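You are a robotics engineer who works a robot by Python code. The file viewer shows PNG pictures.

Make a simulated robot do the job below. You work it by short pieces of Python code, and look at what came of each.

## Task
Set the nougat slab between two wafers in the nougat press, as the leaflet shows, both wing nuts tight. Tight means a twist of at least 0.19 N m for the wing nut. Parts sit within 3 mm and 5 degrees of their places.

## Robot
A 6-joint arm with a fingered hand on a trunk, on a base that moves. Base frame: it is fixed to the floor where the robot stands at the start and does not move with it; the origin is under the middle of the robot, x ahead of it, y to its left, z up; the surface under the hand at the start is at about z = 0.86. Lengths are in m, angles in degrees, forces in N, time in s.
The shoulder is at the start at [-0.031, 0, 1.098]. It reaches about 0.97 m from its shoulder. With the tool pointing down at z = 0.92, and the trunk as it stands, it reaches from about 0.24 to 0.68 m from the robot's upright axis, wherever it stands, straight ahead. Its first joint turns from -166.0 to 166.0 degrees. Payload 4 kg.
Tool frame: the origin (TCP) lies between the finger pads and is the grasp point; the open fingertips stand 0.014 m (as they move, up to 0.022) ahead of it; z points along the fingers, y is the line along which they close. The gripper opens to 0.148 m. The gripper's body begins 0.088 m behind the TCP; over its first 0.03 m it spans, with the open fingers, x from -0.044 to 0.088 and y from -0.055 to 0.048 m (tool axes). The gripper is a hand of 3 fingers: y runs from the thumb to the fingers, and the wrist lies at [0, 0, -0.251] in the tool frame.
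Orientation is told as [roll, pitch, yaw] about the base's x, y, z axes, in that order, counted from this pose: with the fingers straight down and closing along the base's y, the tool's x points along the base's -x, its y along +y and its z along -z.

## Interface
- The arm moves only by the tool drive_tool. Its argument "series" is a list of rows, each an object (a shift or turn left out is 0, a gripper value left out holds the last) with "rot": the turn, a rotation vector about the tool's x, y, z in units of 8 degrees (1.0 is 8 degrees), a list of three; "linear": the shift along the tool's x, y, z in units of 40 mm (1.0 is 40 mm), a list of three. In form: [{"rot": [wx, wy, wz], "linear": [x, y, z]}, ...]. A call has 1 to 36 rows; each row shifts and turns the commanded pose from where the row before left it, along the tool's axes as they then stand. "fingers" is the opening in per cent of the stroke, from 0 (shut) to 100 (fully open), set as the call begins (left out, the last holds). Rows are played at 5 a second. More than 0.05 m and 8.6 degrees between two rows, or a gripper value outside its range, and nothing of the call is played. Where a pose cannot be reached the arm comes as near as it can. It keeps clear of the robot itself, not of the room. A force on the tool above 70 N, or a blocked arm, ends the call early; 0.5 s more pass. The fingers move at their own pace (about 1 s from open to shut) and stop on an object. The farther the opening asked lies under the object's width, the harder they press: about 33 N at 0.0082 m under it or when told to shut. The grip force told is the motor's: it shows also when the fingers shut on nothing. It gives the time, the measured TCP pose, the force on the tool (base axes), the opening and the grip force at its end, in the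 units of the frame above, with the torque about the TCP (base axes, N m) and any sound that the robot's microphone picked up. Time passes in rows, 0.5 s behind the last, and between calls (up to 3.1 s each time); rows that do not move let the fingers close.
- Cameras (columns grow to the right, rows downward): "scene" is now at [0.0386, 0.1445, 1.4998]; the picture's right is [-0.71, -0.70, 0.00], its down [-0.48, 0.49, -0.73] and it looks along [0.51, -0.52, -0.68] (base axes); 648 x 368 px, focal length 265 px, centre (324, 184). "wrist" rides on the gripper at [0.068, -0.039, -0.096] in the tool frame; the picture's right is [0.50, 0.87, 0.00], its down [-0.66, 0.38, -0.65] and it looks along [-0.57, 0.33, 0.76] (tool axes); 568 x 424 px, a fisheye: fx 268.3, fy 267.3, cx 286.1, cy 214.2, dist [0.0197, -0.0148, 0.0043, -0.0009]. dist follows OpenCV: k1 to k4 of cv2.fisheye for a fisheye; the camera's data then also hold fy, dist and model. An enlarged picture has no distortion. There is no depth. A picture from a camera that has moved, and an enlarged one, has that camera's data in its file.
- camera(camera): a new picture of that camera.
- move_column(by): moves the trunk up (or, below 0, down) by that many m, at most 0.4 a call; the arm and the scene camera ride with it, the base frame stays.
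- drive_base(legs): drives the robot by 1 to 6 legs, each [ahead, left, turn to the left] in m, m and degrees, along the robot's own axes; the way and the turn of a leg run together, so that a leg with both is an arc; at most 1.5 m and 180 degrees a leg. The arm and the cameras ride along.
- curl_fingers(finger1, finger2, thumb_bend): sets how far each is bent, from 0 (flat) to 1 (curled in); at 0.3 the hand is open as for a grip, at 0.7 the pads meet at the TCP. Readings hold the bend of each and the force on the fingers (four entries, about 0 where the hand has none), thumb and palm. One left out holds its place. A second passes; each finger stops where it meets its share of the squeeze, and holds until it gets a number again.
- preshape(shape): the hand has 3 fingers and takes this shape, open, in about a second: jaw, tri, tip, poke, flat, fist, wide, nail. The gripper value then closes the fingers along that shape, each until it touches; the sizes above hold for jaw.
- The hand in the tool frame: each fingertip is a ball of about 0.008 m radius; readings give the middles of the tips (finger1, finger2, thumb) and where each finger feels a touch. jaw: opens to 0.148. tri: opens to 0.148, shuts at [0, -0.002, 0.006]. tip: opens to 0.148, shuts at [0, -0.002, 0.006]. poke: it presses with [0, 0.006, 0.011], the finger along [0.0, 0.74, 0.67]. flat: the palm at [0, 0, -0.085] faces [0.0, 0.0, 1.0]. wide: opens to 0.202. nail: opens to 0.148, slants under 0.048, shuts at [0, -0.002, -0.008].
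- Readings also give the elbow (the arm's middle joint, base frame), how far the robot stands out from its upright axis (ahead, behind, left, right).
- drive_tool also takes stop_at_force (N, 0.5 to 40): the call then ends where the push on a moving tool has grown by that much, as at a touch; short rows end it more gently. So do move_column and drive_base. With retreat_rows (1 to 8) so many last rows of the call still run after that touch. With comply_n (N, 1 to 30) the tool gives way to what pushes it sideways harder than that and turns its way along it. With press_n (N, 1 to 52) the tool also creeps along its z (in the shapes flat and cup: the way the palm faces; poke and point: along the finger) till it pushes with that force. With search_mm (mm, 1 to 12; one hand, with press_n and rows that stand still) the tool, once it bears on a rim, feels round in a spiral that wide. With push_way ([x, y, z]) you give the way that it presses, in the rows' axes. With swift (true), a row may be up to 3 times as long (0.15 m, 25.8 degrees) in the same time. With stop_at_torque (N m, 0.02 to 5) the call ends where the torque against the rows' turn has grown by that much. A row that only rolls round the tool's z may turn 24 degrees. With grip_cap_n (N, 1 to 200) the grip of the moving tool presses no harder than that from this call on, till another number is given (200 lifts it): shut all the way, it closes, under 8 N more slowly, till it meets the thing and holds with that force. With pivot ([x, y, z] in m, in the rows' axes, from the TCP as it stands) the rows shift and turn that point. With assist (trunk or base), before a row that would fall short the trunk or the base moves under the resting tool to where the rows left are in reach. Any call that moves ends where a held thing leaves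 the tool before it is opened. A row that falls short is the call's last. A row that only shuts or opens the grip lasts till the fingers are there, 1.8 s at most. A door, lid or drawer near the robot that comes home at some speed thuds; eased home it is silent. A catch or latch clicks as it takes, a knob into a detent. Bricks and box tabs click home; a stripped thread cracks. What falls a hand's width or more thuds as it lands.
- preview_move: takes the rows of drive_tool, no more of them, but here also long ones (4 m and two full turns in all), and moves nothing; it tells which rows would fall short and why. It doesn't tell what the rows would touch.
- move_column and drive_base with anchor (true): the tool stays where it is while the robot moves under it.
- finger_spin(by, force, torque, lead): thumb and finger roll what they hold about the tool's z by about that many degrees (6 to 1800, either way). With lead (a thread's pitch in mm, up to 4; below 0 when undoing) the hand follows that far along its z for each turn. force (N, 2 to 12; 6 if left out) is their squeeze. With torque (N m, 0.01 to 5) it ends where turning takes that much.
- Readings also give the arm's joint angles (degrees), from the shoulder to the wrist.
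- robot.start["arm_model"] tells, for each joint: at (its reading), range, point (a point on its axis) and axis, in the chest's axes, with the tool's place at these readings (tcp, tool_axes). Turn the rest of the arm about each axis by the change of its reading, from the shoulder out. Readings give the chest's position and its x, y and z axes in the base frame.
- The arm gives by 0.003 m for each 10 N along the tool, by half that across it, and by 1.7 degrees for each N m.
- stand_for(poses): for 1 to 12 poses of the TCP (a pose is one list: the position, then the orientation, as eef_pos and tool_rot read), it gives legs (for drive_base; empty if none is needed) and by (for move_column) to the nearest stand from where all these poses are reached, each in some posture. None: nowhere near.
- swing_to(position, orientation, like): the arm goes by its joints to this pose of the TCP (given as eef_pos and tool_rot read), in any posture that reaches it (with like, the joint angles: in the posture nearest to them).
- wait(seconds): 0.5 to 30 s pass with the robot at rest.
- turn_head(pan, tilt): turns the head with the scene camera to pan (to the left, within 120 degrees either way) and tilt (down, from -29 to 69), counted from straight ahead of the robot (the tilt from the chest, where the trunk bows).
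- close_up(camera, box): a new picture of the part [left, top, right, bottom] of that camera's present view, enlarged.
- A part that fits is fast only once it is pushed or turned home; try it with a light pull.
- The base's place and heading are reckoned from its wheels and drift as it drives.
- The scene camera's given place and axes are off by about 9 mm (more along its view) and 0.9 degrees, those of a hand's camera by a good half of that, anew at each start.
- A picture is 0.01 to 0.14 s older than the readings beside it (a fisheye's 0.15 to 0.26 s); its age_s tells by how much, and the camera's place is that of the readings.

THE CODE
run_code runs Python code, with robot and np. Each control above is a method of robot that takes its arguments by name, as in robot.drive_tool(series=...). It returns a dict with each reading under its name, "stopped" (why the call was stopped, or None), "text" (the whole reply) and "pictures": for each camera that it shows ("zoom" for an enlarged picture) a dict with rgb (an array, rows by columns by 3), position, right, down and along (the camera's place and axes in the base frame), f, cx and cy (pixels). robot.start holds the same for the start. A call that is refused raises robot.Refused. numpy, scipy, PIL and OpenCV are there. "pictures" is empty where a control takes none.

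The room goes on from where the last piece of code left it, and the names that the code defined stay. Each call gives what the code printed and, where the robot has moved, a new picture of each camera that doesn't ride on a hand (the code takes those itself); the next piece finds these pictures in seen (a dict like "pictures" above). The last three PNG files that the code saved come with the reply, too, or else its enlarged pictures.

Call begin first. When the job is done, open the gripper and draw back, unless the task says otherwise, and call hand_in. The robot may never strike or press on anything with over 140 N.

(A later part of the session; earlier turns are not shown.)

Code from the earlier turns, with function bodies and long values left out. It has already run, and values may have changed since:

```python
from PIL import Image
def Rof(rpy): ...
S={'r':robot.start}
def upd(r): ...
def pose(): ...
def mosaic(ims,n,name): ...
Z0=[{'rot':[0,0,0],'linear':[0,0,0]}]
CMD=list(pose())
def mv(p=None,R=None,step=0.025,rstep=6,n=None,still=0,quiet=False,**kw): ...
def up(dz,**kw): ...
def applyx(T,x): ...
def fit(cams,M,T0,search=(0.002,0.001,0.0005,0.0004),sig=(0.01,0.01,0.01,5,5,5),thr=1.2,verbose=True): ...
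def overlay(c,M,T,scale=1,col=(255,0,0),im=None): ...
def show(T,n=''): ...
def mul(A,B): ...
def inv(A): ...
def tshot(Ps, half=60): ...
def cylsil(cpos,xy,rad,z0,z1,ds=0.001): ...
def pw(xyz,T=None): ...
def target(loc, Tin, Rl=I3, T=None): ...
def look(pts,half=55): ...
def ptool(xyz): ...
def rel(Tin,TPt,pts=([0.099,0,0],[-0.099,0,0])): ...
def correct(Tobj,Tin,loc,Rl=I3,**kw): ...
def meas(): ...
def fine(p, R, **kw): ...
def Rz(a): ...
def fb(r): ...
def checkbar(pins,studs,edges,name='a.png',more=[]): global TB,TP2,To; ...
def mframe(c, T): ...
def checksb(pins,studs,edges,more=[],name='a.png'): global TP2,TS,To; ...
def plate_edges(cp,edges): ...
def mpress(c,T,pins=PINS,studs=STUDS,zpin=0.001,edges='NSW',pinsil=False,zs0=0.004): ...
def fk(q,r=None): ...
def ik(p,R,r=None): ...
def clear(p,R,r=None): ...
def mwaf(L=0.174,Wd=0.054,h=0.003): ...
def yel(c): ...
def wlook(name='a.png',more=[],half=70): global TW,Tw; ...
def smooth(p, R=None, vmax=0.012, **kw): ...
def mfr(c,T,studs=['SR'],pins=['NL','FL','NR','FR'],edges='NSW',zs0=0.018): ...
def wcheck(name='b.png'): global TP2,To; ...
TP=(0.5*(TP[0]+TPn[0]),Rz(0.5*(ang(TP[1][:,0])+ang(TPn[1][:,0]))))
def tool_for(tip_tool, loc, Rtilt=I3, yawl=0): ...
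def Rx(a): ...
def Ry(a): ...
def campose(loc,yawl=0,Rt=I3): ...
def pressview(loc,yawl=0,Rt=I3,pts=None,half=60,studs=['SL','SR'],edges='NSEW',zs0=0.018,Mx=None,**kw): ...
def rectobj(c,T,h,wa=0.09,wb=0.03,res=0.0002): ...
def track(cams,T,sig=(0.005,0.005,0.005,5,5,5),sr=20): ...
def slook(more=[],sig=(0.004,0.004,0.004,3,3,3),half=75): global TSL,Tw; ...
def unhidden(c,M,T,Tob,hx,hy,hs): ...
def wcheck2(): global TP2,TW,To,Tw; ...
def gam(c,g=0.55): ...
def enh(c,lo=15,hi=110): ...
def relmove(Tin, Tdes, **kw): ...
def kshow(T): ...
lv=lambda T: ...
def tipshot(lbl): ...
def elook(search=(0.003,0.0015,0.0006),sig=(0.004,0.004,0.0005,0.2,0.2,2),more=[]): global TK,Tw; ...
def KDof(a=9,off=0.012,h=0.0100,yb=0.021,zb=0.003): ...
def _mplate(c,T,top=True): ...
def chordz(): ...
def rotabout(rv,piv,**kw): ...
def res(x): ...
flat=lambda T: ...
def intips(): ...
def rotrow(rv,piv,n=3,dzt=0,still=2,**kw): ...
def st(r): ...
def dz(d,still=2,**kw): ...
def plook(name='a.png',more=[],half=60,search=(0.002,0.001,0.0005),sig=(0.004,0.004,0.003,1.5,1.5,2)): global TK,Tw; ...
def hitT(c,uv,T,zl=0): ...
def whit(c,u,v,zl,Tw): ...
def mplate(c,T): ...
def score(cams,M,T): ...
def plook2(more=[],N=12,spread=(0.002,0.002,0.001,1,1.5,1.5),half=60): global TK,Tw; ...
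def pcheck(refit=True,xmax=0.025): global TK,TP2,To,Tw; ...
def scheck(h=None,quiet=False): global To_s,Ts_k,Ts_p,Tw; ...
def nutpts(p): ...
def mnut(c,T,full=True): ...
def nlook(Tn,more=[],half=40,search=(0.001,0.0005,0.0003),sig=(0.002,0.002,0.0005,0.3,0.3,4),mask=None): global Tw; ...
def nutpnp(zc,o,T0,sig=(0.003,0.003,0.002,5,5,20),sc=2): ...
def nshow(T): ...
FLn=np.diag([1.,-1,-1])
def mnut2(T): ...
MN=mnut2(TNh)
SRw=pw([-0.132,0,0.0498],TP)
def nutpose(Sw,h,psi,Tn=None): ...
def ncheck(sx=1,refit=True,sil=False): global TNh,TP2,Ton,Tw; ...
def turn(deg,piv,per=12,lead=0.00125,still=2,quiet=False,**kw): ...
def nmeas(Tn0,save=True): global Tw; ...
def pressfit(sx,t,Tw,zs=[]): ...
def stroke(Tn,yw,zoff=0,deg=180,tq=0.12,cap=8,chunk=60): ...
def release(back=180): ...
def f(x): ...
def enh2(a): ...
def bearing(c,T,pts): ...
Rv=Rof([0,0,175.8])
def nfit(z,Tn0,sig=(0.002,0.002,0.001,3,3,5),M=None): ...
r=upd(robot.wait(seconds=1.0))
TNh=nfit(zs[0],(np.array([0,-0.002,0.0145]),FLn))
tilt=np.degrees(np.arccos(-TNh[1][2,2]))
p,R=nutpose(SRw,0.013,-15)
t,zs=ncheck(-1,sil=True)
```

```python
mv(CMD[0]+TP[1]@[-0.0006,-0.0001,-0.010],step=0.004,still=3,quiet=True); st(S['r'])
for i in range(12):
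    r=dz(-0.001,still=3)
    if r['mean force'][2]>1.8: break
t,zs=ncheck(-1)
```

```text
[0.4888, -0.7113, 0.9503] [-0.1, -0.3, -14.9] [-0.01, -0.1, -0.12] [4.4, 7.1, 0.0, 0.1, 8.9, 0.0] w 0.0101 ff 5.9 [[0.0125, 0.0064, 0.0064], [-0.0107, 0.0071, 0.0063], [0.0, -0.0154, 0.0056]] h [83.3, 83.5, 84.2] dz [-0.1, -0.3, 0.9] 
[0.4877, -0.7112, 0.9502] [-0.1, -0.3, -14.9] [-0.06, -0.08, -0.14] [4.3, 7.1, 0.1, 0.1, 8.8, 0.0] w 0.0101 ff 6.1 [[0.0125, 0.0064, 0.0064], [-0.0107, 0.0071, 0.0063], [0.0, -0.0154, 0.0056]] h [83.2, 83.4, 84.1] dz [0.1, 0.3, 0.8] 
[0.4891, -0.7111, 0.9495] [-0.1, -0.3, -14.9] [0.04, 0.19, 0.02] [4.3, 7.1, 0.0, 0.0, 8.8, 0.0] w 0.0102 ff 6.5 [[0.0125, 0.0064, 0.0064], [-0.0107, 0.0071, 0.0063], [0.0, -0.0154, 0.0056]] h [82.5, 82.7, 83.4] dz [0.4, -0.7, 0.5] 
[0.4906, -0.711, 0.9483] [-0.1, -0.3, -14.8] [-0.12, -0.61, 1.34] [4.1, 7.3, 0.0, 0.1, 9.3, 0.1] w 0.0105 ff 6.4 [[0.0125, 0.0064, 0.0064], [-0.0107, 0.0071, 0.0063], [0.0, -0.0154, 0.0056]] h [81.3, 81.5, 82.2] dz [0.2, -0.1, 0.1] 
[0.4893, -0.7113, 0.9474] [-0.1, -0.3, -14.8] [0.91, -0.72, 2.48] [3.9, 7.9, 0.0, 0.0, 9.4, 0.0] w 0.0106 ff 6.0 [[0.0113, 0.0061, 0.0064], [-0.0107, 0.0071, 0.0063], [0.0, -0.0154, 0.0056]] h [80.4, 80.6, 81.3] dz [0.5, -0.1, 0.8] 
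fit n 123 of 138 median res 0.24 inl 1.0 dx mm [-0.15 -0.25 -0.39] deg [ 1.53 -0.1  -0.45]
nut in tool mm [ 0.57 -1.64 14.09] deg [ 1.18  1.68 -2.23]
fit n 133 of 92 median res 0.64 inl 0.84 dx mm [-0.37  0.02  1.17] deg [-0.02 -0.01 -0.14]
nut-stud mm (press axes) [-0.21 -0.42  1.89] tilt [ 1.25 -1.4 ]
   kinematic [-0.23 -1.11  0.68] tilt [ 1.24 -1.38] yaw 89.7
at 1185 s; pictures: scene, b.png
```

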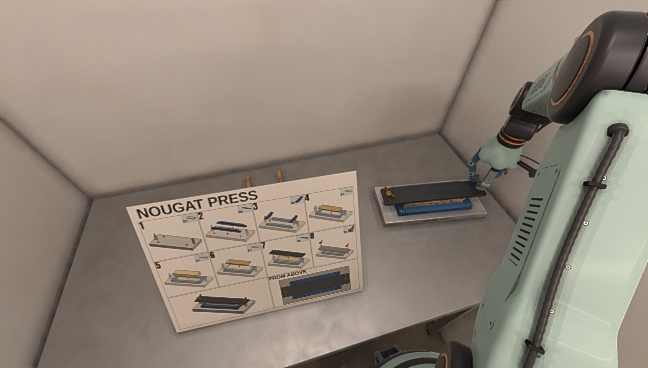

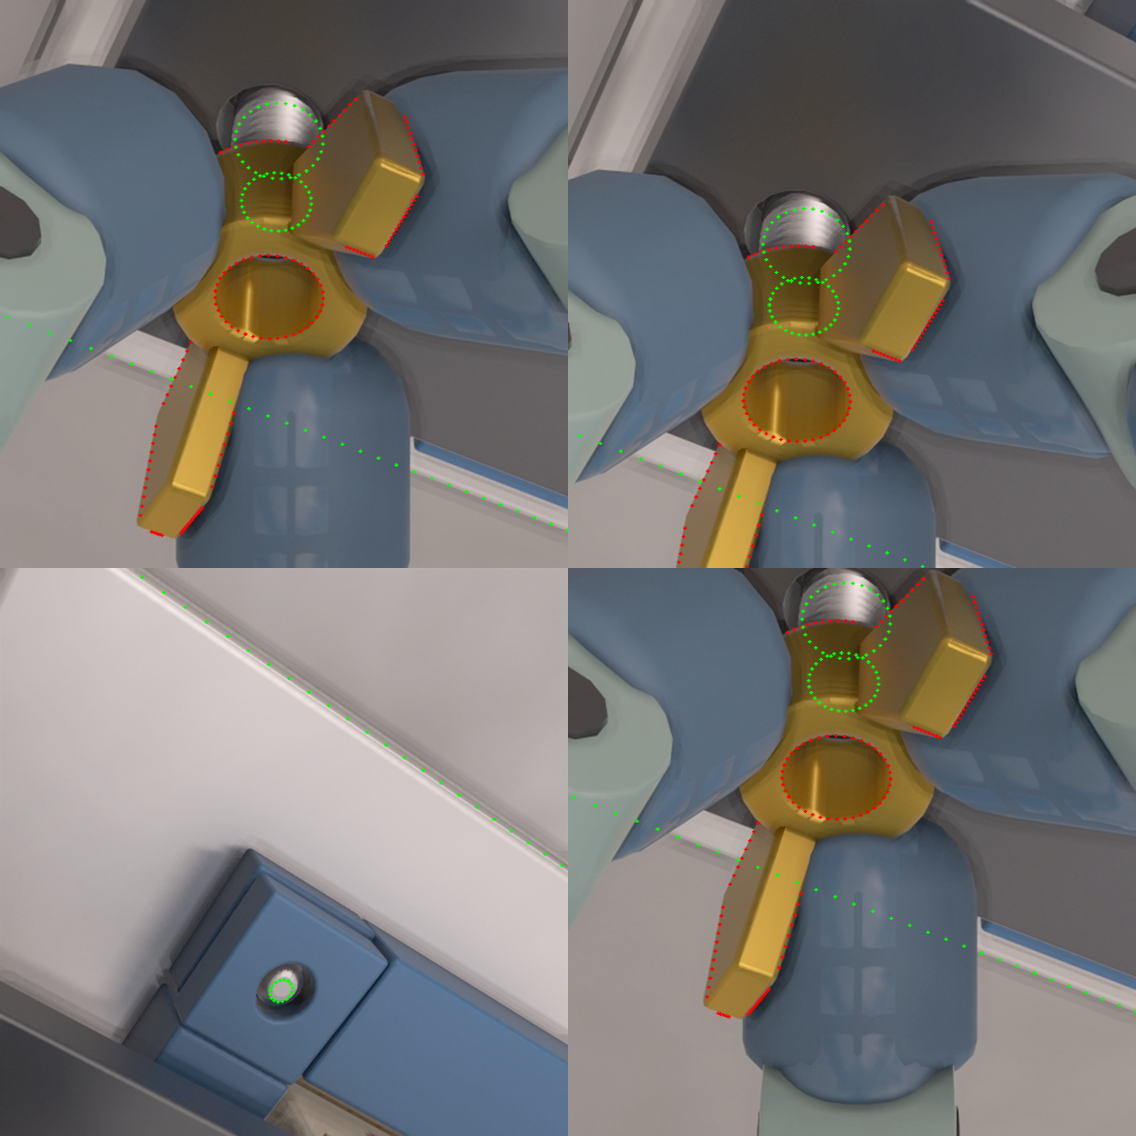

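```python
pc=CMD[0].copy()
r=mv(pc+[0.0007,-0.0006,0],still=3,quiet=True); st(r)
if r['mean force'][2]>1.0:
    for a in np.radians(np.arange(-40+45,400,45)):
        r=mv(pc+0.0011*np.array([np.cos(a),np.sin(a),0]),still=3,quiet=True); print(round(np.degrees(a)),r['eef_pos'],r['mean force'])
        if r['mean force'][2]<0.6: break
t,zs=ncheck(-1)
```

```text
[0.4893, -0.7116, 0.9473] [-0.1, -0.3, -14.8] [0.49, -0.25, 2.73] [4.3, 7.7, 0.1, 0.0, 9.3, 0.1] w 0.0106 ff 6.3 [[0.0109, 0.0071, 0.006], [-0.0107, 0.0071, 0.0063], [0.0, -0.0154, 0.0056]] h [80.7, 80.5, 81.2] dz [0.1, -1.1, 0.7] 
5 [0.4894, -0.711, 0.9473] [-0.1, -1.15, 2.5]
50 [0.4894, -0.711, 0.9473] [0.02, -1.44, 2.75]
95 [0.4896, -0.7106, 0.9483] [0.52, -1.39, 3.86]
140 [0.4896, -0.7105, 0.9481] [0.63, -0.76, 2.91]
185 [0.4885, -0.7097, 0.9479] [1.34, -0.2, 2.93]
230 [0.4881, -0.7114, 0.9476] [-0.43, -0.3, -0.33]
fit n 123 of 138 median res 0.23 inl 1.0 dx mm [ 0.43  0.21 -0.05] deg [0.52 0.47 2.16]
nut in tool mm [ 1.   -1.43 14.04] deg [ 1.66  2.19 -0.06]
fit n 128 of 92 median res 0.68 inl 0.84 dx mm [-1.04  0.4   0.32] deg [-0.01 -0.02 -0.19]
nut-stud mm (press axes) [-0.66  1.72  0.22] tilt [ 1.69 -1.98]
   kinematic [-0.31  0.25 -0.11] tilt [ 1.69 -1.96] yaw 87.5
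at 1191 s; pictures: scene, b.png
```

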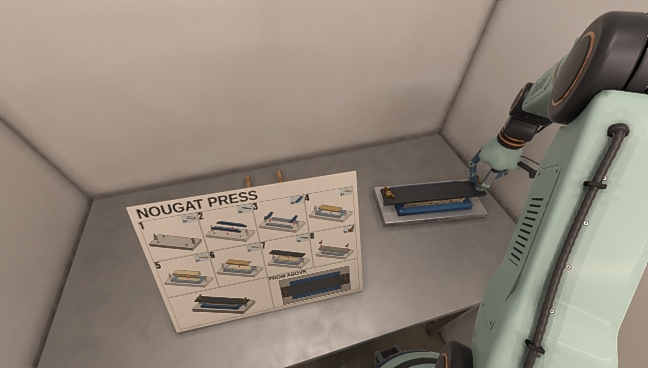

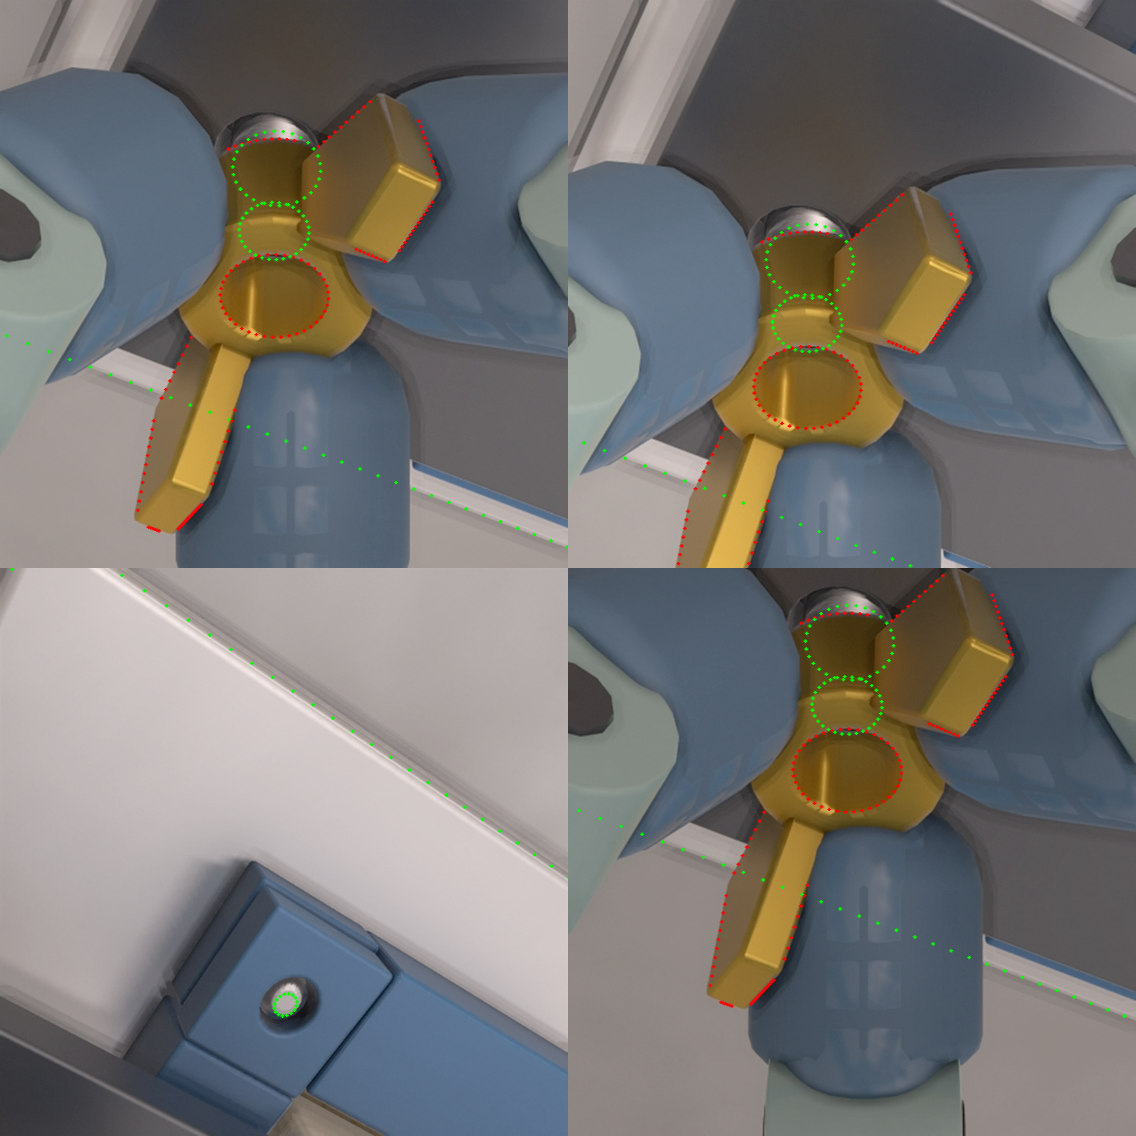

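```python
for i in range(9):
    r=dz(-0.001,still=3)
    if r['mean force'][2]>1.8: break
t,zs=ncheck(-1)
```

```text
[0.4893, -0.7114, 0.9466] [-0.1, -0.3, -14.9] [-0.87, -0.09, -0.22] [4.0, 7.3, 0.0, 0.0, 8.8, 0.0] w 0.0117 ff 5.9 [[0.0117, 0.0067, 0.0063], [-0.0107, 0.0071, 0.0063], [-0.0007, -0.0142, 0.0056]] h [79.7, 79.8, 80.5] dz [0.2, -0.2, 0.0] 
[0.4887, -0.7101, 0.9456] [-0.1, -0.3, -14.9] [-0.62, 0.15, -0.39] [4.1, 7.5, 0.0, 0.1, 9.1, 0.0] w 0.0117 ff 5.9 [[0.0117, 0.0067, 0.0063], [-0.0107, 0.0071, 0.0063], [-0.0007, -0.0142, 0.0056]] h [78.7, 78.8, 79.5] dz [0.1, -0.7, 0.6] 
[0.4887, -0.7113, 0.9434] [-0.1, -0.3, -14.9] [-0.68, -0.72, -0.09] [4.3, 7.6, 0.0, 0.0, 9.1, 0.0] w 0.0117 ff 5.8 [[0.0117, 0.0067, 0.0063], [-0.0107, 0.0071, 0.0063], [0.0006, -0.0148, 0.0055]] h [76.5, 76.6, 77.4] dz [-0.7, -0.2, 0.0] 
[0.4881, -0.7119, 0.9433] [-0.1, -0.3, -14.8] [-0.75, -0.11, -0.88] [4.1, 7.5, 0.0, 0.0, 8.9, 0.0] w 0.0117 ff 6.3 [[0.0117, 0.0067, 0.0063], [-0.0107, 0.0071, 0.0063], [0.0006, -0.0148, 0.0055]] h [76.4, 76.5, 77.3] dz [-0.3, -0.2, 1.1] 
[0.488, -0.7119, 0.943] [-0.1, -0.3, -14.9] [-0.58, -0.13, 2.0] [5.0, 7.7, 0.0, 0.0, 9.2, 0.0] w 0.0117 ff 6.0 [[0.0117, 0.0067, 0.0063], [-0.0107, 0.0071, 0.0063], [0.0006, -0.0148, 0.0055]] h [76.1, 76.2, 77.0] dz [-0.1, -0.4, 1.0] 
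fit n 126 of 138 median res 0.27 inl 1.0 dx mm [ 0.28 -0.16 -0.21] deg [-0.48 -1.34 -0.1 ]
nut in tool mm [ 1.28 -1.58 13.83] deg [ 1.18  0.85 -0.15]
fit n 119 of 92 median res 0.65 inl 0.8 dx mm [-0.62  0.43  0.54] deg [-0.01 -0.02 -0.13]
nut-stud mm (press axes) [-1.33  1.61 -3.29] tilt [ 1.26 -0.59]
   kinematic [-0.94  0.68 -3.86] tilt [ 1.25 -0.58] yaw 87.6
at 1195 s; pictures: scene, b.png
```

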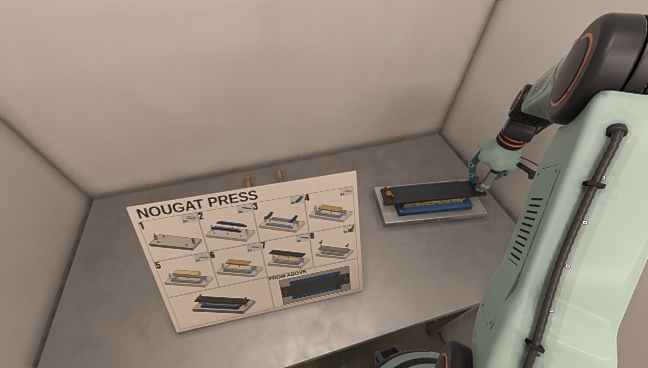

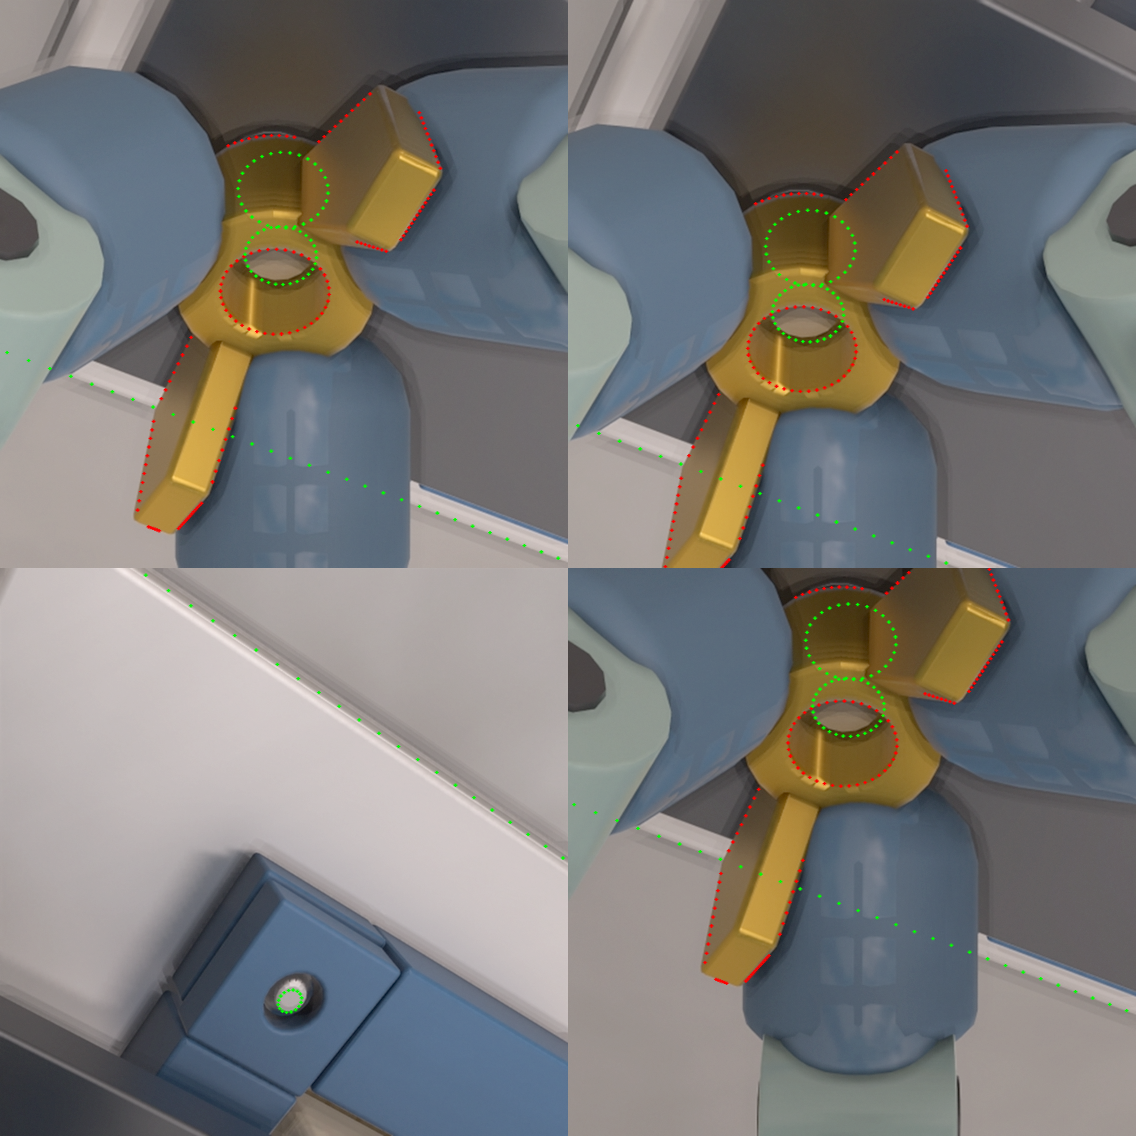

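```python
PV=[0.0008,-0.0016,0.010]
for d in (55,55,55,55):
    r=turn(d,PV)
    if r['stopped'] or abs(r['torque'][2])>0.12: break
t,zs,Tw=look([[0,0,0.006]],30); im0=gam(zs[0],0.7)['rgb']
r=dz(0.0015,still=3); r=dz(0.001,still=3)
t,zs,Tw=look([[0,0,0.006]],30); im1=gam(zs[0],0.7)['rgb']
r=dz(-0.002,still=3)
mosaic([im0,im1],2,'b.png')
```

```text
[0.4881, -0.7121, 0.9422] [-0.2, 0.0, -70.1] F [-0.4, 0.06, 0.7] T [-0.02, 0.03, 0.01] [4.5, 8.1, 9.4] j6 -71.9  []
[0.4875, -0.7137, 0.9418] [0.2, 0.0, -125.2] F [0.15, 1.11, -0.14] T [0.0, 0.03, -0.01] [4.4, 7.6, 9.0] j6 -17.3  []
[0.4867, -0.7145, 0.9417] [0.2, -0.1, 179.8] F [0.27, -0.23, 0.27] T [0.01, 0.03, 0.0] [4.6, 7.5, 8.8] j6 38.0  []
[0.4858, -0.7136, 0.9403] [-0.2, 0.2, 124.8] F [1.19, 0.39, 1.41] T [0.01, 0.01, 0.02] [4.7, 7.3, 9.3] j6 92.4  []
[0.486, -0.7136, 0.9408] [-0.1, 0.2, 125.1] [0.55, -0.06, -1.15] [4.8, 6.9, 0.0, 0.1, 8.7, 0.0] w 0.0113 ff 5.3 [[0.0117, 0.0073, 0.0054], [-0.0113, 0.0059, 0.0062], [0.0006, -0.0148, 0.0055]] h [74.9, 74.1, 74.8] dz [-0.1, -0.9, 0.6] 
[0.4868, -0.714, 0.9423] [-0.1, 0.2, 125.1] [-0.25, -0.1, -2.78] [4.8, 6.9, 0.0, 0.0, 8.5, 0.0] w 0.0112 ff 6.0 [[0.012, 0.007, 0.0057], [-0.0113, 0.0059, 0.0062], [0.0006, -0.0148, 0.0055]] h [76.1, 75.6, 76.3] dz [0.4, 1.4, 0.2] 
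[0.4868, -0.714, 0.9419] [-0.1, 0.2, 125.1] [-0.24, 0.01, 1.34] [5.1, 7.1, 0.0, 0.0, 8.9, 0.0] w 0.0112 ff 5.7 [[0.0118, 0.0076, 0.0048], [-0.0113, 0.0059, 0.0062], [0.0006, -0.0148, 0.0055]] h [76.6, 75.2, 75.9] dz [0.8, -0.2, 0.2]
at 1204 s; pictures: scene, b.png
```

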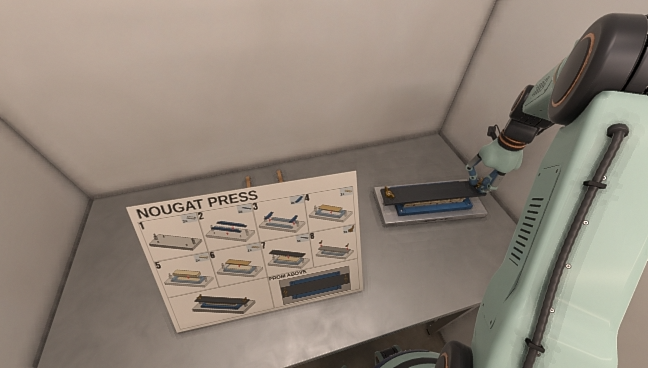

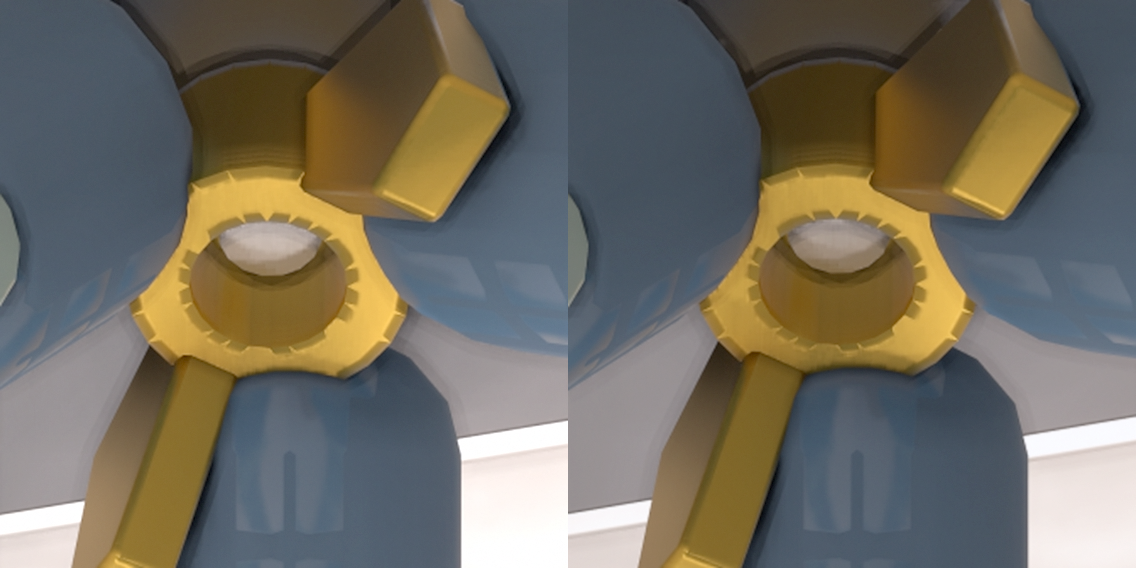

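```python
def psi_now():
    y=S['r']['tool_rot'][2]; return y-360 if y>90 else y
def stroke2(Tn,yw,h,deg=180,tq=0.10,cap=8,chunk=60,lim=(-240,-10)):
    zt=max(0.0132,0.0158-(0.010-h))
    d=Tn[0]-[0.0008,-0.0018,zt]; d[:2]*=0.7; d[2]=np.clip(d[2],-0.002,0.002)*0.8
    a=yw+2; ps=psi_now()-a
    assert lim[0]<ps<lim[1],ps
    deg=min(deg,ps-lim[0])
    mv(CMD[0]+CMD[1]@d,CMD[1]@Rz(a),still=2,quiet=True)
    r=upd(robot.drive_tool(series=Z0*9,fingers=0,grip_cap_n=cap)); print('grip',r['eef_pos'],r['tool_rot'][2],'F',r['mean force'],r['finger forces'],r['width'])
    done=0
    while done<deg-1:
        r=turn(min(chunk,deg-done),PV,stop_at_torque=tq); done+=chunk
        if r['stopped'] or abs(r['torque'][2])>tq: return r,False
    return r,True
PV=[0.0002,-0.0018,0.010]
release()
Tn,yw,h=nmeas((np.array([0.0005,-0.002,0.0135]),FLn))
for k in range(4):
    r,ok=stroke2(Tn,yw,h)
    if not ok: break
    release()
    Tn,yw,h=nmeas((np.array([0.0005,-0.002,0.0135]),Rz(-5)@FLn))
```

```text
nut in tool [ 0.6 -2.1 13.4] yaw -0.7 score 34.6 stud top in nut mm 5.8
grip [0.489, -0.7111, 0.9416] -56.6 F [0.29, 0.17, 0.17] [6.4, 6.7, 0.0, 0.1, 6.9, 0.0] 0.0136
[0.4895, -0.7125, 0.9417] [0.3, 0.2, -116.6] F [1.99, 0.73, 0.27] T [0.01, -0.02, 0.03] [6.1, 8.7, 6.7] j6 -26.1  []
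[0.488, -0.7135, 0.9425] [-0.1, 0.2, -176.4] F [4.59, -0.65, -0.25] T [-0.01, -0.04, -0.01] [6.5, 8.1, 8.0] j6 33.6  []
[0.4843, -0.7145, 0.9407] [-0.1, 0.2, 123.2] F [1.28, -2.32, 0.46] T [-0.04, 0.01, -0.04] [5.7, 7.9, 8.3] j6 94.1  []
   nut in tool [ 1.  -2.  12.9] yaw -7.5 score 33.6 stud top in nut mm 6.35
grip [0.4876, -0.7131, 0.9422] -51.0 F [0.84, -0.03, -0.06] [6.2, 7.5, 0.0, 0.1, 8.0, 0.0] 0.0101
[0.4872, -0.7132, 0.9433] [0.3, 0.0, -110.9] F [1.19, 1.01, 0.64] T [0.0, -0.02, 0.01] [5.6, 7.4, 8.0] j6 -31.6  []
[0.4874, -0.7138, 0.9405] [0.1, 0.1, -170.9] F [1.62, -0.24, 0.14] T [-0.01, 0.0, 0.0] [6.1, 7.8, 9.0] j6 28.4  []
[0.486, -0.7133, 0.9413] [0.0, 0.2, 129.2] F [1.3, -0.22, 0.35] T [-0.02, 0.0, 0.0] [6.1, 7.2, 9.8] j6 88.2  []
   nut in tool [ 1.  -2.  14.4] yaw -2.2 score 35.0 stud top in nut mm 7.0
grip [0.4873, -0.7107, 0.9412] -50.5 F [1.42, 0.66, -0.03] [6.5, 7.6, 0.0, 0.1, 5.7, 0.0] 0.013
[0.4903, -0.7136, 0.9402] [0.4, -0.2, -110.8] F [2.99, 1.11, 0.11] T [0.0, -0.03, 0.01] [6.3, 9.1, 6.9] j6 -31.6  []
[0.4876, -0.7153, 0.9397] [0.3, 0.3, -170.8] F [3.49, -0.64, -0.28] T [-0.02, 0.0, -0.02] [6.4, 8.9, 7.7] j6 28.2  []
[0.4864, -0.7135, 0.9411] [-0.1, 0.1, 129.1] F [2.54, -1.05, 0.19] T [0.0, 0.02, 0.02] [5.9, 7.7, 8.4] j6 88.2  []
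   nut in tool [ 0.8 -2.1 13.8] yaw -4.2 score 34.7 stud top in nut mm 7.6
grip [0.4876, -0.7109, 0.9407] -48.8 F [0.54, -0.19, 0.09] [3.9, 5.7, 0.0, 0.1, 5.2, 0.0] 0.0136
[0.4889, -0.7143, 0.9405] [0.2, -0.2, -108.6] F [2.41, 0.2, 0.36] T [0.02, 0.01, 0.04] [5.6, 8.2, 6.4] j6 -33.8  []
[0.4874, -0.7141, 0.9396] [0.3, 0.2, -168.7] F [2.38, -0.28, 0.16] T [0.03, -0.02, 0.04] [7.0, 8.1, 8.2] j6 26.0  []
[0.4838, -0.7141, 0.9402] [0.0, 0.1, 131.6] F [0.67, 0.74, -0.19] T [0.03, -0.02, 0.04] [3.7, 6.8, 7.0] j6 85.8  []
   nut in tool [ 0.6 -1.8 15. ] yaw -0.4 score 34.9 stud top in nut mm 8.25
at 1266 s; pictures: scene, b.png
```

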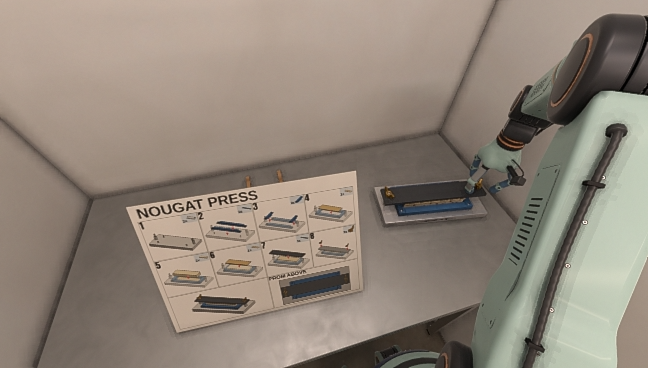

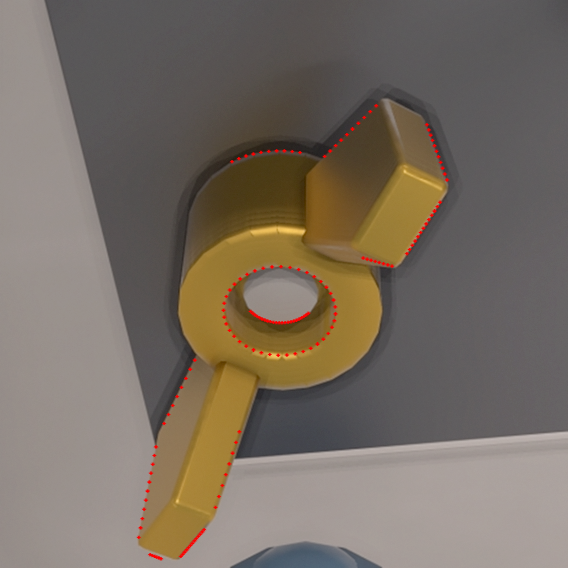

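```python
for k in range(4):
    r,ok=stroke2(Tn,yw,h,chunk=45)
    if not ok: break
    release()
    Tn,yw,h=nmeas((np.array([0.0005,-0.002,0.015]),Rz(-4)@FLn))
print(r['text'])
t,zs,Tw=look([[0,0,0.006]],50); Image.fromarray(gam(zs[0],0.7)['rgb']).save('a.png')
```

```text
grip [0.488, -0.7118, 0.9393] -49.9 F [0.82, -0.05, 0.19] [6.6, 8.6, 0.0, 0.0, 6.9, 0.0] 0.0121
[0.4879, -0.7136, 0.9398] [0.1, -0.2, -95.1] F [2.06, -0.62, -0.15] T [-0.01, -0.04, 0.04] [5.5, 8.9, 5.5] j6 -47.2  []
[0.487, -0.7136, 0.9397] [0.2, 0.1, -140.3] F [2.67, -1.42, 0.05] T [-0.04, -0.04, 0.0] [7.3, 9.6, 7.1] j6 -2.5  []
[0.4857, -0.715, 0.9407] [0.1, 0.1, 174.8] F [-0.32, -0.47, 0.36] T [0.0, 0.01, 0.03] [3.7, 7.0, 5.5] j6 42.6  []
[0.4849, -0.7133, 0.939] [-0.2, 0.0, 129.9] F [-1.55, 0.42, -0.02] T [0.04, 0.02, -0.02] [3.8, 7.7, 5.9] j6 87.5  []
   nut in tool [ 1.3 -1.5 14.3] yaw -3.6 score 35.6 stud top in nut mm 8.85
grip [0.4875, -0.7106, 0.9393] -48.5 F [0.31, -0.2, -0.06] [4.8, 5.9, 0.1, 0.0, 5.7, 0.1] 0.0125
[0.4875, -0.7107, 0.9406] [0.0, -0.2, -93.9] F [2.63, 0.79, 0.12] T [0.01, -0.02, -0.01] [6.4, 7.8, 6.3] j6 -48.2  []
[0.4891, -0.7132, 0.9389] [0.0, -0.1, -138.7] F [2.61, 1.88, -0.16] T [0.01, -0.01, 0.0] [7.6, 7.6, 8.3] j6 -3.5  []
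[0.487, -0.7148, 0.9386] [0.1, 0.2, 176.4] F [2.09, -0.85, 0.29] T [0.01, -0.05, 0.01] [6.8, 8.3, 8.2] j6 41.1  []
[0.4854, -0.7149, 0.9384] [0.0, 0.0, 131.4] F [2.12, -0.97, -0.18] T [-0.06, 0.02, 0.03] [6.0, 7.9, 9.0] j6 85.9  []
   nut in tool [ 0.9 -1.8 14.8] yaw -4.1 score 35.8 stud top in nut mm 9.45
grip [0.4871, -0.7117, 0.9388] -46.6 F [0.59, 0.2, 0.08] [4.3, 5.6, 0.0, 0.0, 4.2, 0.0] 0.0142
[0.4886, -0.7128, 0.9391] [0.2, 0.1, -91.5] F [1.46, 2.59, 0.5] T [0.02, -0.01, 0.0] [6.2, 6.9, 5.7] j6 -50.8  []
[0.4877, -0.714, 0.9398] [0.0, 0.1, -136.6] F [2.7, 1.66, -0.11] T [0.02, -0.03, -0.01] [6.1, 6.6, 6.2] j6 -5.9  []
[0.4871, -0.7144, 0.94] [0.0, 0.4, 178.6] F [3.04, -0.04, 0.08] T [0.03, -0.06, 0.0] [5.0, 6.1, 7.4] j6 38.5  []
[0.4857, -0.7132, 0.9402] [-0.1, 0.4, 133.5] F [1.05, -2.73, 0.08] T [-0.03, -0.03, 0.07] [5.0, 7.0, 7.8] j6 83.7  []
   nut in tool [ 0.6 -1.5 15.8] yaw -20.3 score 31.0 stud top in nut mm 9.8
grip [0.4884, -0.7122, 0.9419] -27.9 F [1.18, 0.07, 0.41] [5.0, 7.7, 0.0, 0.0, 6.3, 0.0] 0.0125
[0.4876, -0.7126, 0.9423] [0.0, -0.4, -72.4] F [2.87, -1.07, 3.61] T [0.0, 0.08, 0.1] [1.4, 7.6, 6.4] j6 -69.5 stopped in row 6: the torque grew by the amount asked; the commanded pose is now the measured one []
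time_s: 1315.4
eef_pos: [0.4876, -0.7126, 0.9423]
tool_rot: [0.0, -0.4, -72.4]
ft_force: [2.3, 0.2, 0.7]
mean force: [2.87, -1.07, 3.61]
torque: [0.0, 0.08, 0.1]
width: 0.0125
finger_force: 4.8
shape: tip
bend: [0.7, 0.69, 0.66]
finger forces: [1.4, 7.6, 0.0, 0.0, 6.4, 0.0]
fingertips: [[0.0092, 0.0064, 0.004], [-0.0054, 0.0097, 0.006], [0.0003, -0.0145, 0.0054]]
touch: [[0.0049, 0.0041, 0.0081], [-0.0112, 0.0053, 0.0023], [-0.0003, -0.0105, 0.0085]]
joint angles: [47.8, 34.2, 0.0, 90.3, 7.4, 50.1, -69.5]
elbow: [0.3061, -0.4872, 1.3855]
joints allow a turn about the tool's z of: [240.0, -100.0]
trunk travel left (down, up): [-0.271, 0.046]
robot x, y, heading: [0.1318, -0.3101, 0.0]
stands out: [0.414, 0.281, 0.354, 0.466]
chest position: [0.0756, -0.3074, 1.1245]
chest axes: [[0.9906, 0.0059, -0.1369], [-0.006, 1.0, 0.0], [0.1369, 0.0008, 0.9906]]
head pan, tilt: [-19.9, 50.0]
stopped in row 6: the torque grew by the amount asked; the commanded pose is now the measured one
at 1315 s; pictures: scene, b.png, a.png
```

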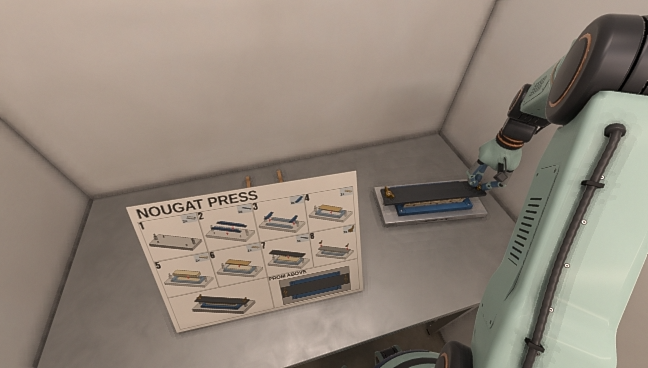

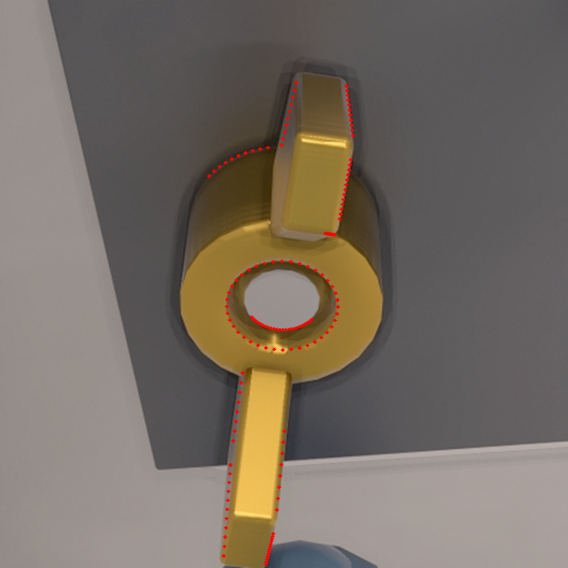

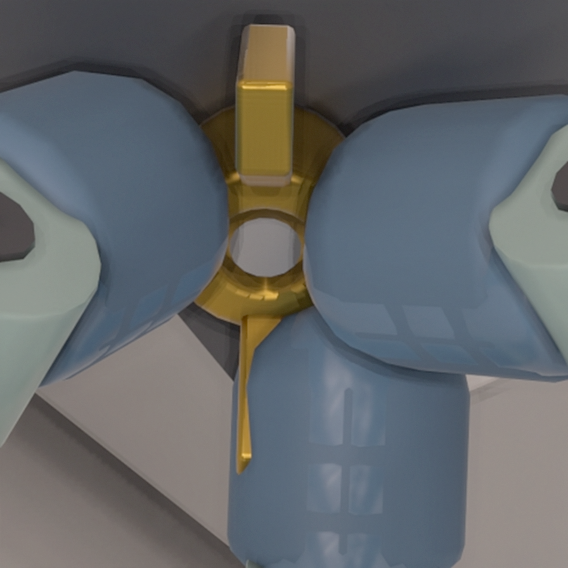

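```python
r=turn(-15,PV,lead=0)
release(0)
Tn,yw,h=nmeas((np.array([0.0005,-0.002,0.0175]),Rz(-18)@FLn))
def nutyaw(Tn): 
    R=pose()[1]@Tn[1]; return round(np.degrees(np.arctan2(R[1,0],R[0,0]))%180,1)
print('nut world yaw',nutyaw(Tn),'psi',psi_now())
d=Tn[0]-[0.0008,-0.0018,0.0150]; d[:2]*=0.7
mv(CMD[0]+CMD[1]@d,CMD[1]@Rz(yw-6),still=3,quiet=True); st(S['r'])
Tn,yw,h=nmeas((np.array([0.0008,-0.002,0.015]),Rz(6)@FLn)); print('nut world yaw',nutyaw(Tn),'psi',psi_now())
def tavg(n=6):
    T=[];F=[]
    for i in range(n):
        r=upd(robot.wait(seconds=0.5)); T.append(r['torque']); F.append(r['mean force'])
    T=np.array(T);F=np.mean(F,0); rr=pose()[1]@np.array(PV); Tz=T[:,2].mean()-(rr[0]*F[1]-rr[1]*F[0])
    print('   Tz about nut %.3f (sd %.3f, first %.2f last %.2f)'%(Tz,T[:,2].std(),T[0,2],T[-1,2]),'F',F.round(1),[r['finger forces'][i] for i in (0,1,4)],r['fingertips'],'psi',psi_now()); return Tz
T00=tavg(8)
```

```text
[0.4892, -0.7116, 0.9443] [0.0, -0.3, -57.6] F [1.71, 0.95, 2.77] T [-0.02, 0.01, -0.01] [0.1, 5.4, 2.3] j6 -84.3  []
   nut in tool [ 2.5 -4.1 17.9] yaw -13.8 score 30.2 stud top in nut mm 9.55
nut world yaw 136.2 psi -57.6
[0.4864, -0.711, 0.938] [0.0, -0.3, -37.8] [0.06, 0.08, 0.08] [0.1, 0.1, 0.1, 0.1, 0.1, 0.1] w 0.0558 ff 0.0 [[0.0313, 0.0174, 0.0061], [-0.0323, 0.0181, 0.0052], [-0.0005, -0.0365, 0.0063]] h [71.2, 72.5, 71.2] dz [None, None, None] 
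   nut in tool [-0.4 -0.6 14.3] yaw 6.5 score 34.5 stud top in nut mm 9.9
nut world yaw 135.7 psi -37.8
   Tz about nut 0.004 (sd 0.019, first -0.03 last 0.03) F [-0.   0.1 -0.2] [0.0, 0.0, 0.0] [[0.0313, 0.0174, 0.0061], [-0.0323, 0.0181, 0.0052], [-0.0005, -0.0365, 0.0063]] psi -37.8
at 1325 s; pictures: scene, b.png
```

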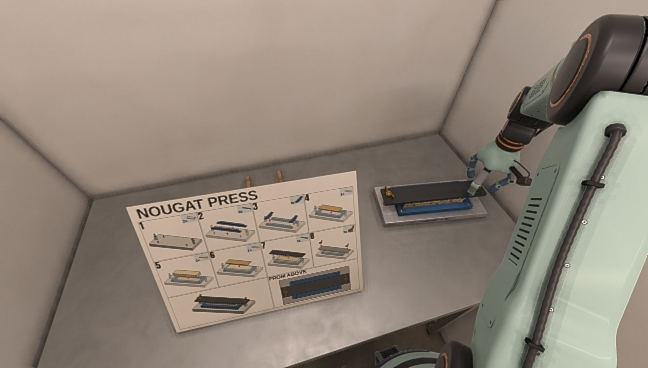

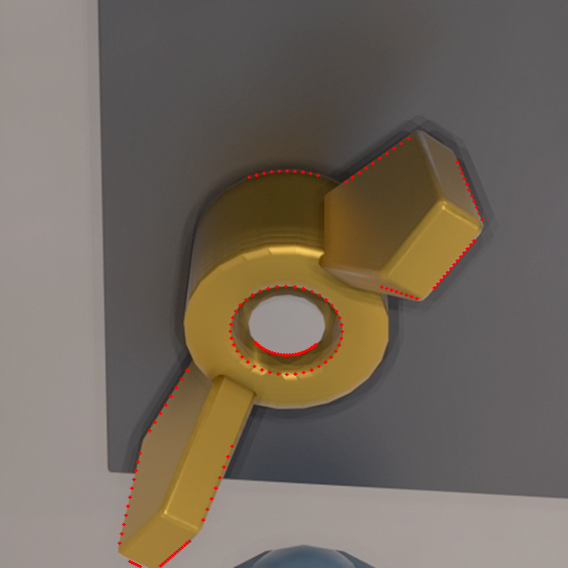

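```python
d=Tn[0]-[0.0008,-0.0018,0.0146]; d[:2]*=0.7
mv(CMD[0]+CMD[1]@d,still=3,quiet=True)
r=upd(robot.drive_tool(series=Z0*10,fingers=0,grip_cap_n=18)); st(r)
r=upd(robot.wait(seconds=2)); st(r)
tavg(3)
def snap():
    t,zs,Tw_=look([[0,0,0.006]],50); return gam(zs[0],0.7)['rgb']
ims=[snap()]
for i in range(6):
    r=turn(6,PV,per=3,lead=0,quiet=True); T=tavg(3); ims.append(snap())
    if T>0.24 or np.hypot(*S['r']['mean force'][:2])>10: break
mosaic(ims[-6:],3,'b.png')
```

```text
[0.4862, -0.7115, 0.9389] [0.0, -0.2, -37.6] [0.11, 1.21, 0.21] [16.9, 14.0, 0.1, 0.0, 16.9, 0.0] w 0.0118 ff 18.1 [[0.0087, 0.0068, 0.0054], [-0.0084, 0.0068, 0.004], [0.0002, -0.0148, 0.0053]] h [73.0, 74.4, 73.1] dz [0.4, 0.7, -0.2] 
[0.4865, -0.7115, 0.9389] [0.0, -0.2, -37.6] [0.78, 2.58, 0.0] [17.1, 15.7, 0.1, 0.1, 17.4, 0.1] w 0.0115 ff 17.7 [[0.0098, 0.0059, 0.0064], [-0.0105, 0.0063, 0.0049], [0.0, -0.0142, 0.0056]] h [72.0, 73.5, 72.8] dz [0.1, 0.5, 0.6] 
   Tz about nut 0.055 (sd 0.009, first 0.06 last 0.04) F [ 1.2  2.7 -0. ] [17.6, 15.8, 18.0] [[0.0098, 0.0059, 0.0064], [-0.011, 0.0059, 0.005], [-0.0001, -0.0154, 0.0051]] psi -37.6
   Tz about nut 0.043 (sd 0.029, first 0.07 last 0.05) F [ 0.5  3.  -0.2] [17.9, 15.0, 16.7] [[0.0092, 0.0067, 0.0067], [-0.011, 0.0059, 0.005], [-0.0001, -0.0154, 0.0051]] psi -43.5
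   Tz about nut 0.006 (sd 0.014, first 0.02 last -0.01) F [-0.8  3.6  0. ] [17.6, 15.0, 17.0] [[0.0095, 0.0061, 0.0074], [-0.0102, 0.0062, 0.0048], [-0.0001, -0.0154, 0.0051]] psi -49.5
   Tz about nut 0.054 (sd 0.034, first 0.08 last 0.00) F [0.1 4.7 2.2] [21.3, 17.6, 20.9] [[0.0054, 0.007, 0.0039], [-0.0095, 0.007, 0.0051], [-0.0001, -0.0154, 0.0051]] psi -55.7
   Tz about nut 0.068 (sd 0.005, first 0.06 last 0.06) F [1.7 3.5 1.4] [16.5, 14.2, 17.7] [[0.0076, 0.007, 0.0054], [-0.0087, 0.0061, 0.0045], [-0.0001, -0.0154, 0.0051]] psi -61.6
   Tz about nut 0.153 (sd 0.016, first 0.17 last 0.15) F [2.8 2.3 1.3] [16.7, 15.6, 20.3] [[0.0075, 0.0061, 0.0046], [-0.0078, 0.0067, 0.0052], [-0.0001, -0.0154, 0.0051]] psi -67.3
   Tz about nut 0.194 (sd 0.008, first 0.20 last 0.18) F [3.  3.  1.7] [17.7, 18.8, 23.5] [[0.0082, 0.0066, 0.0058], [-0.0078, 0.0067, 0.0052], [-0.0001, -0.0154, 0.0051]] psi -73.6
at 1349 s; pictures: scene, b.png
```

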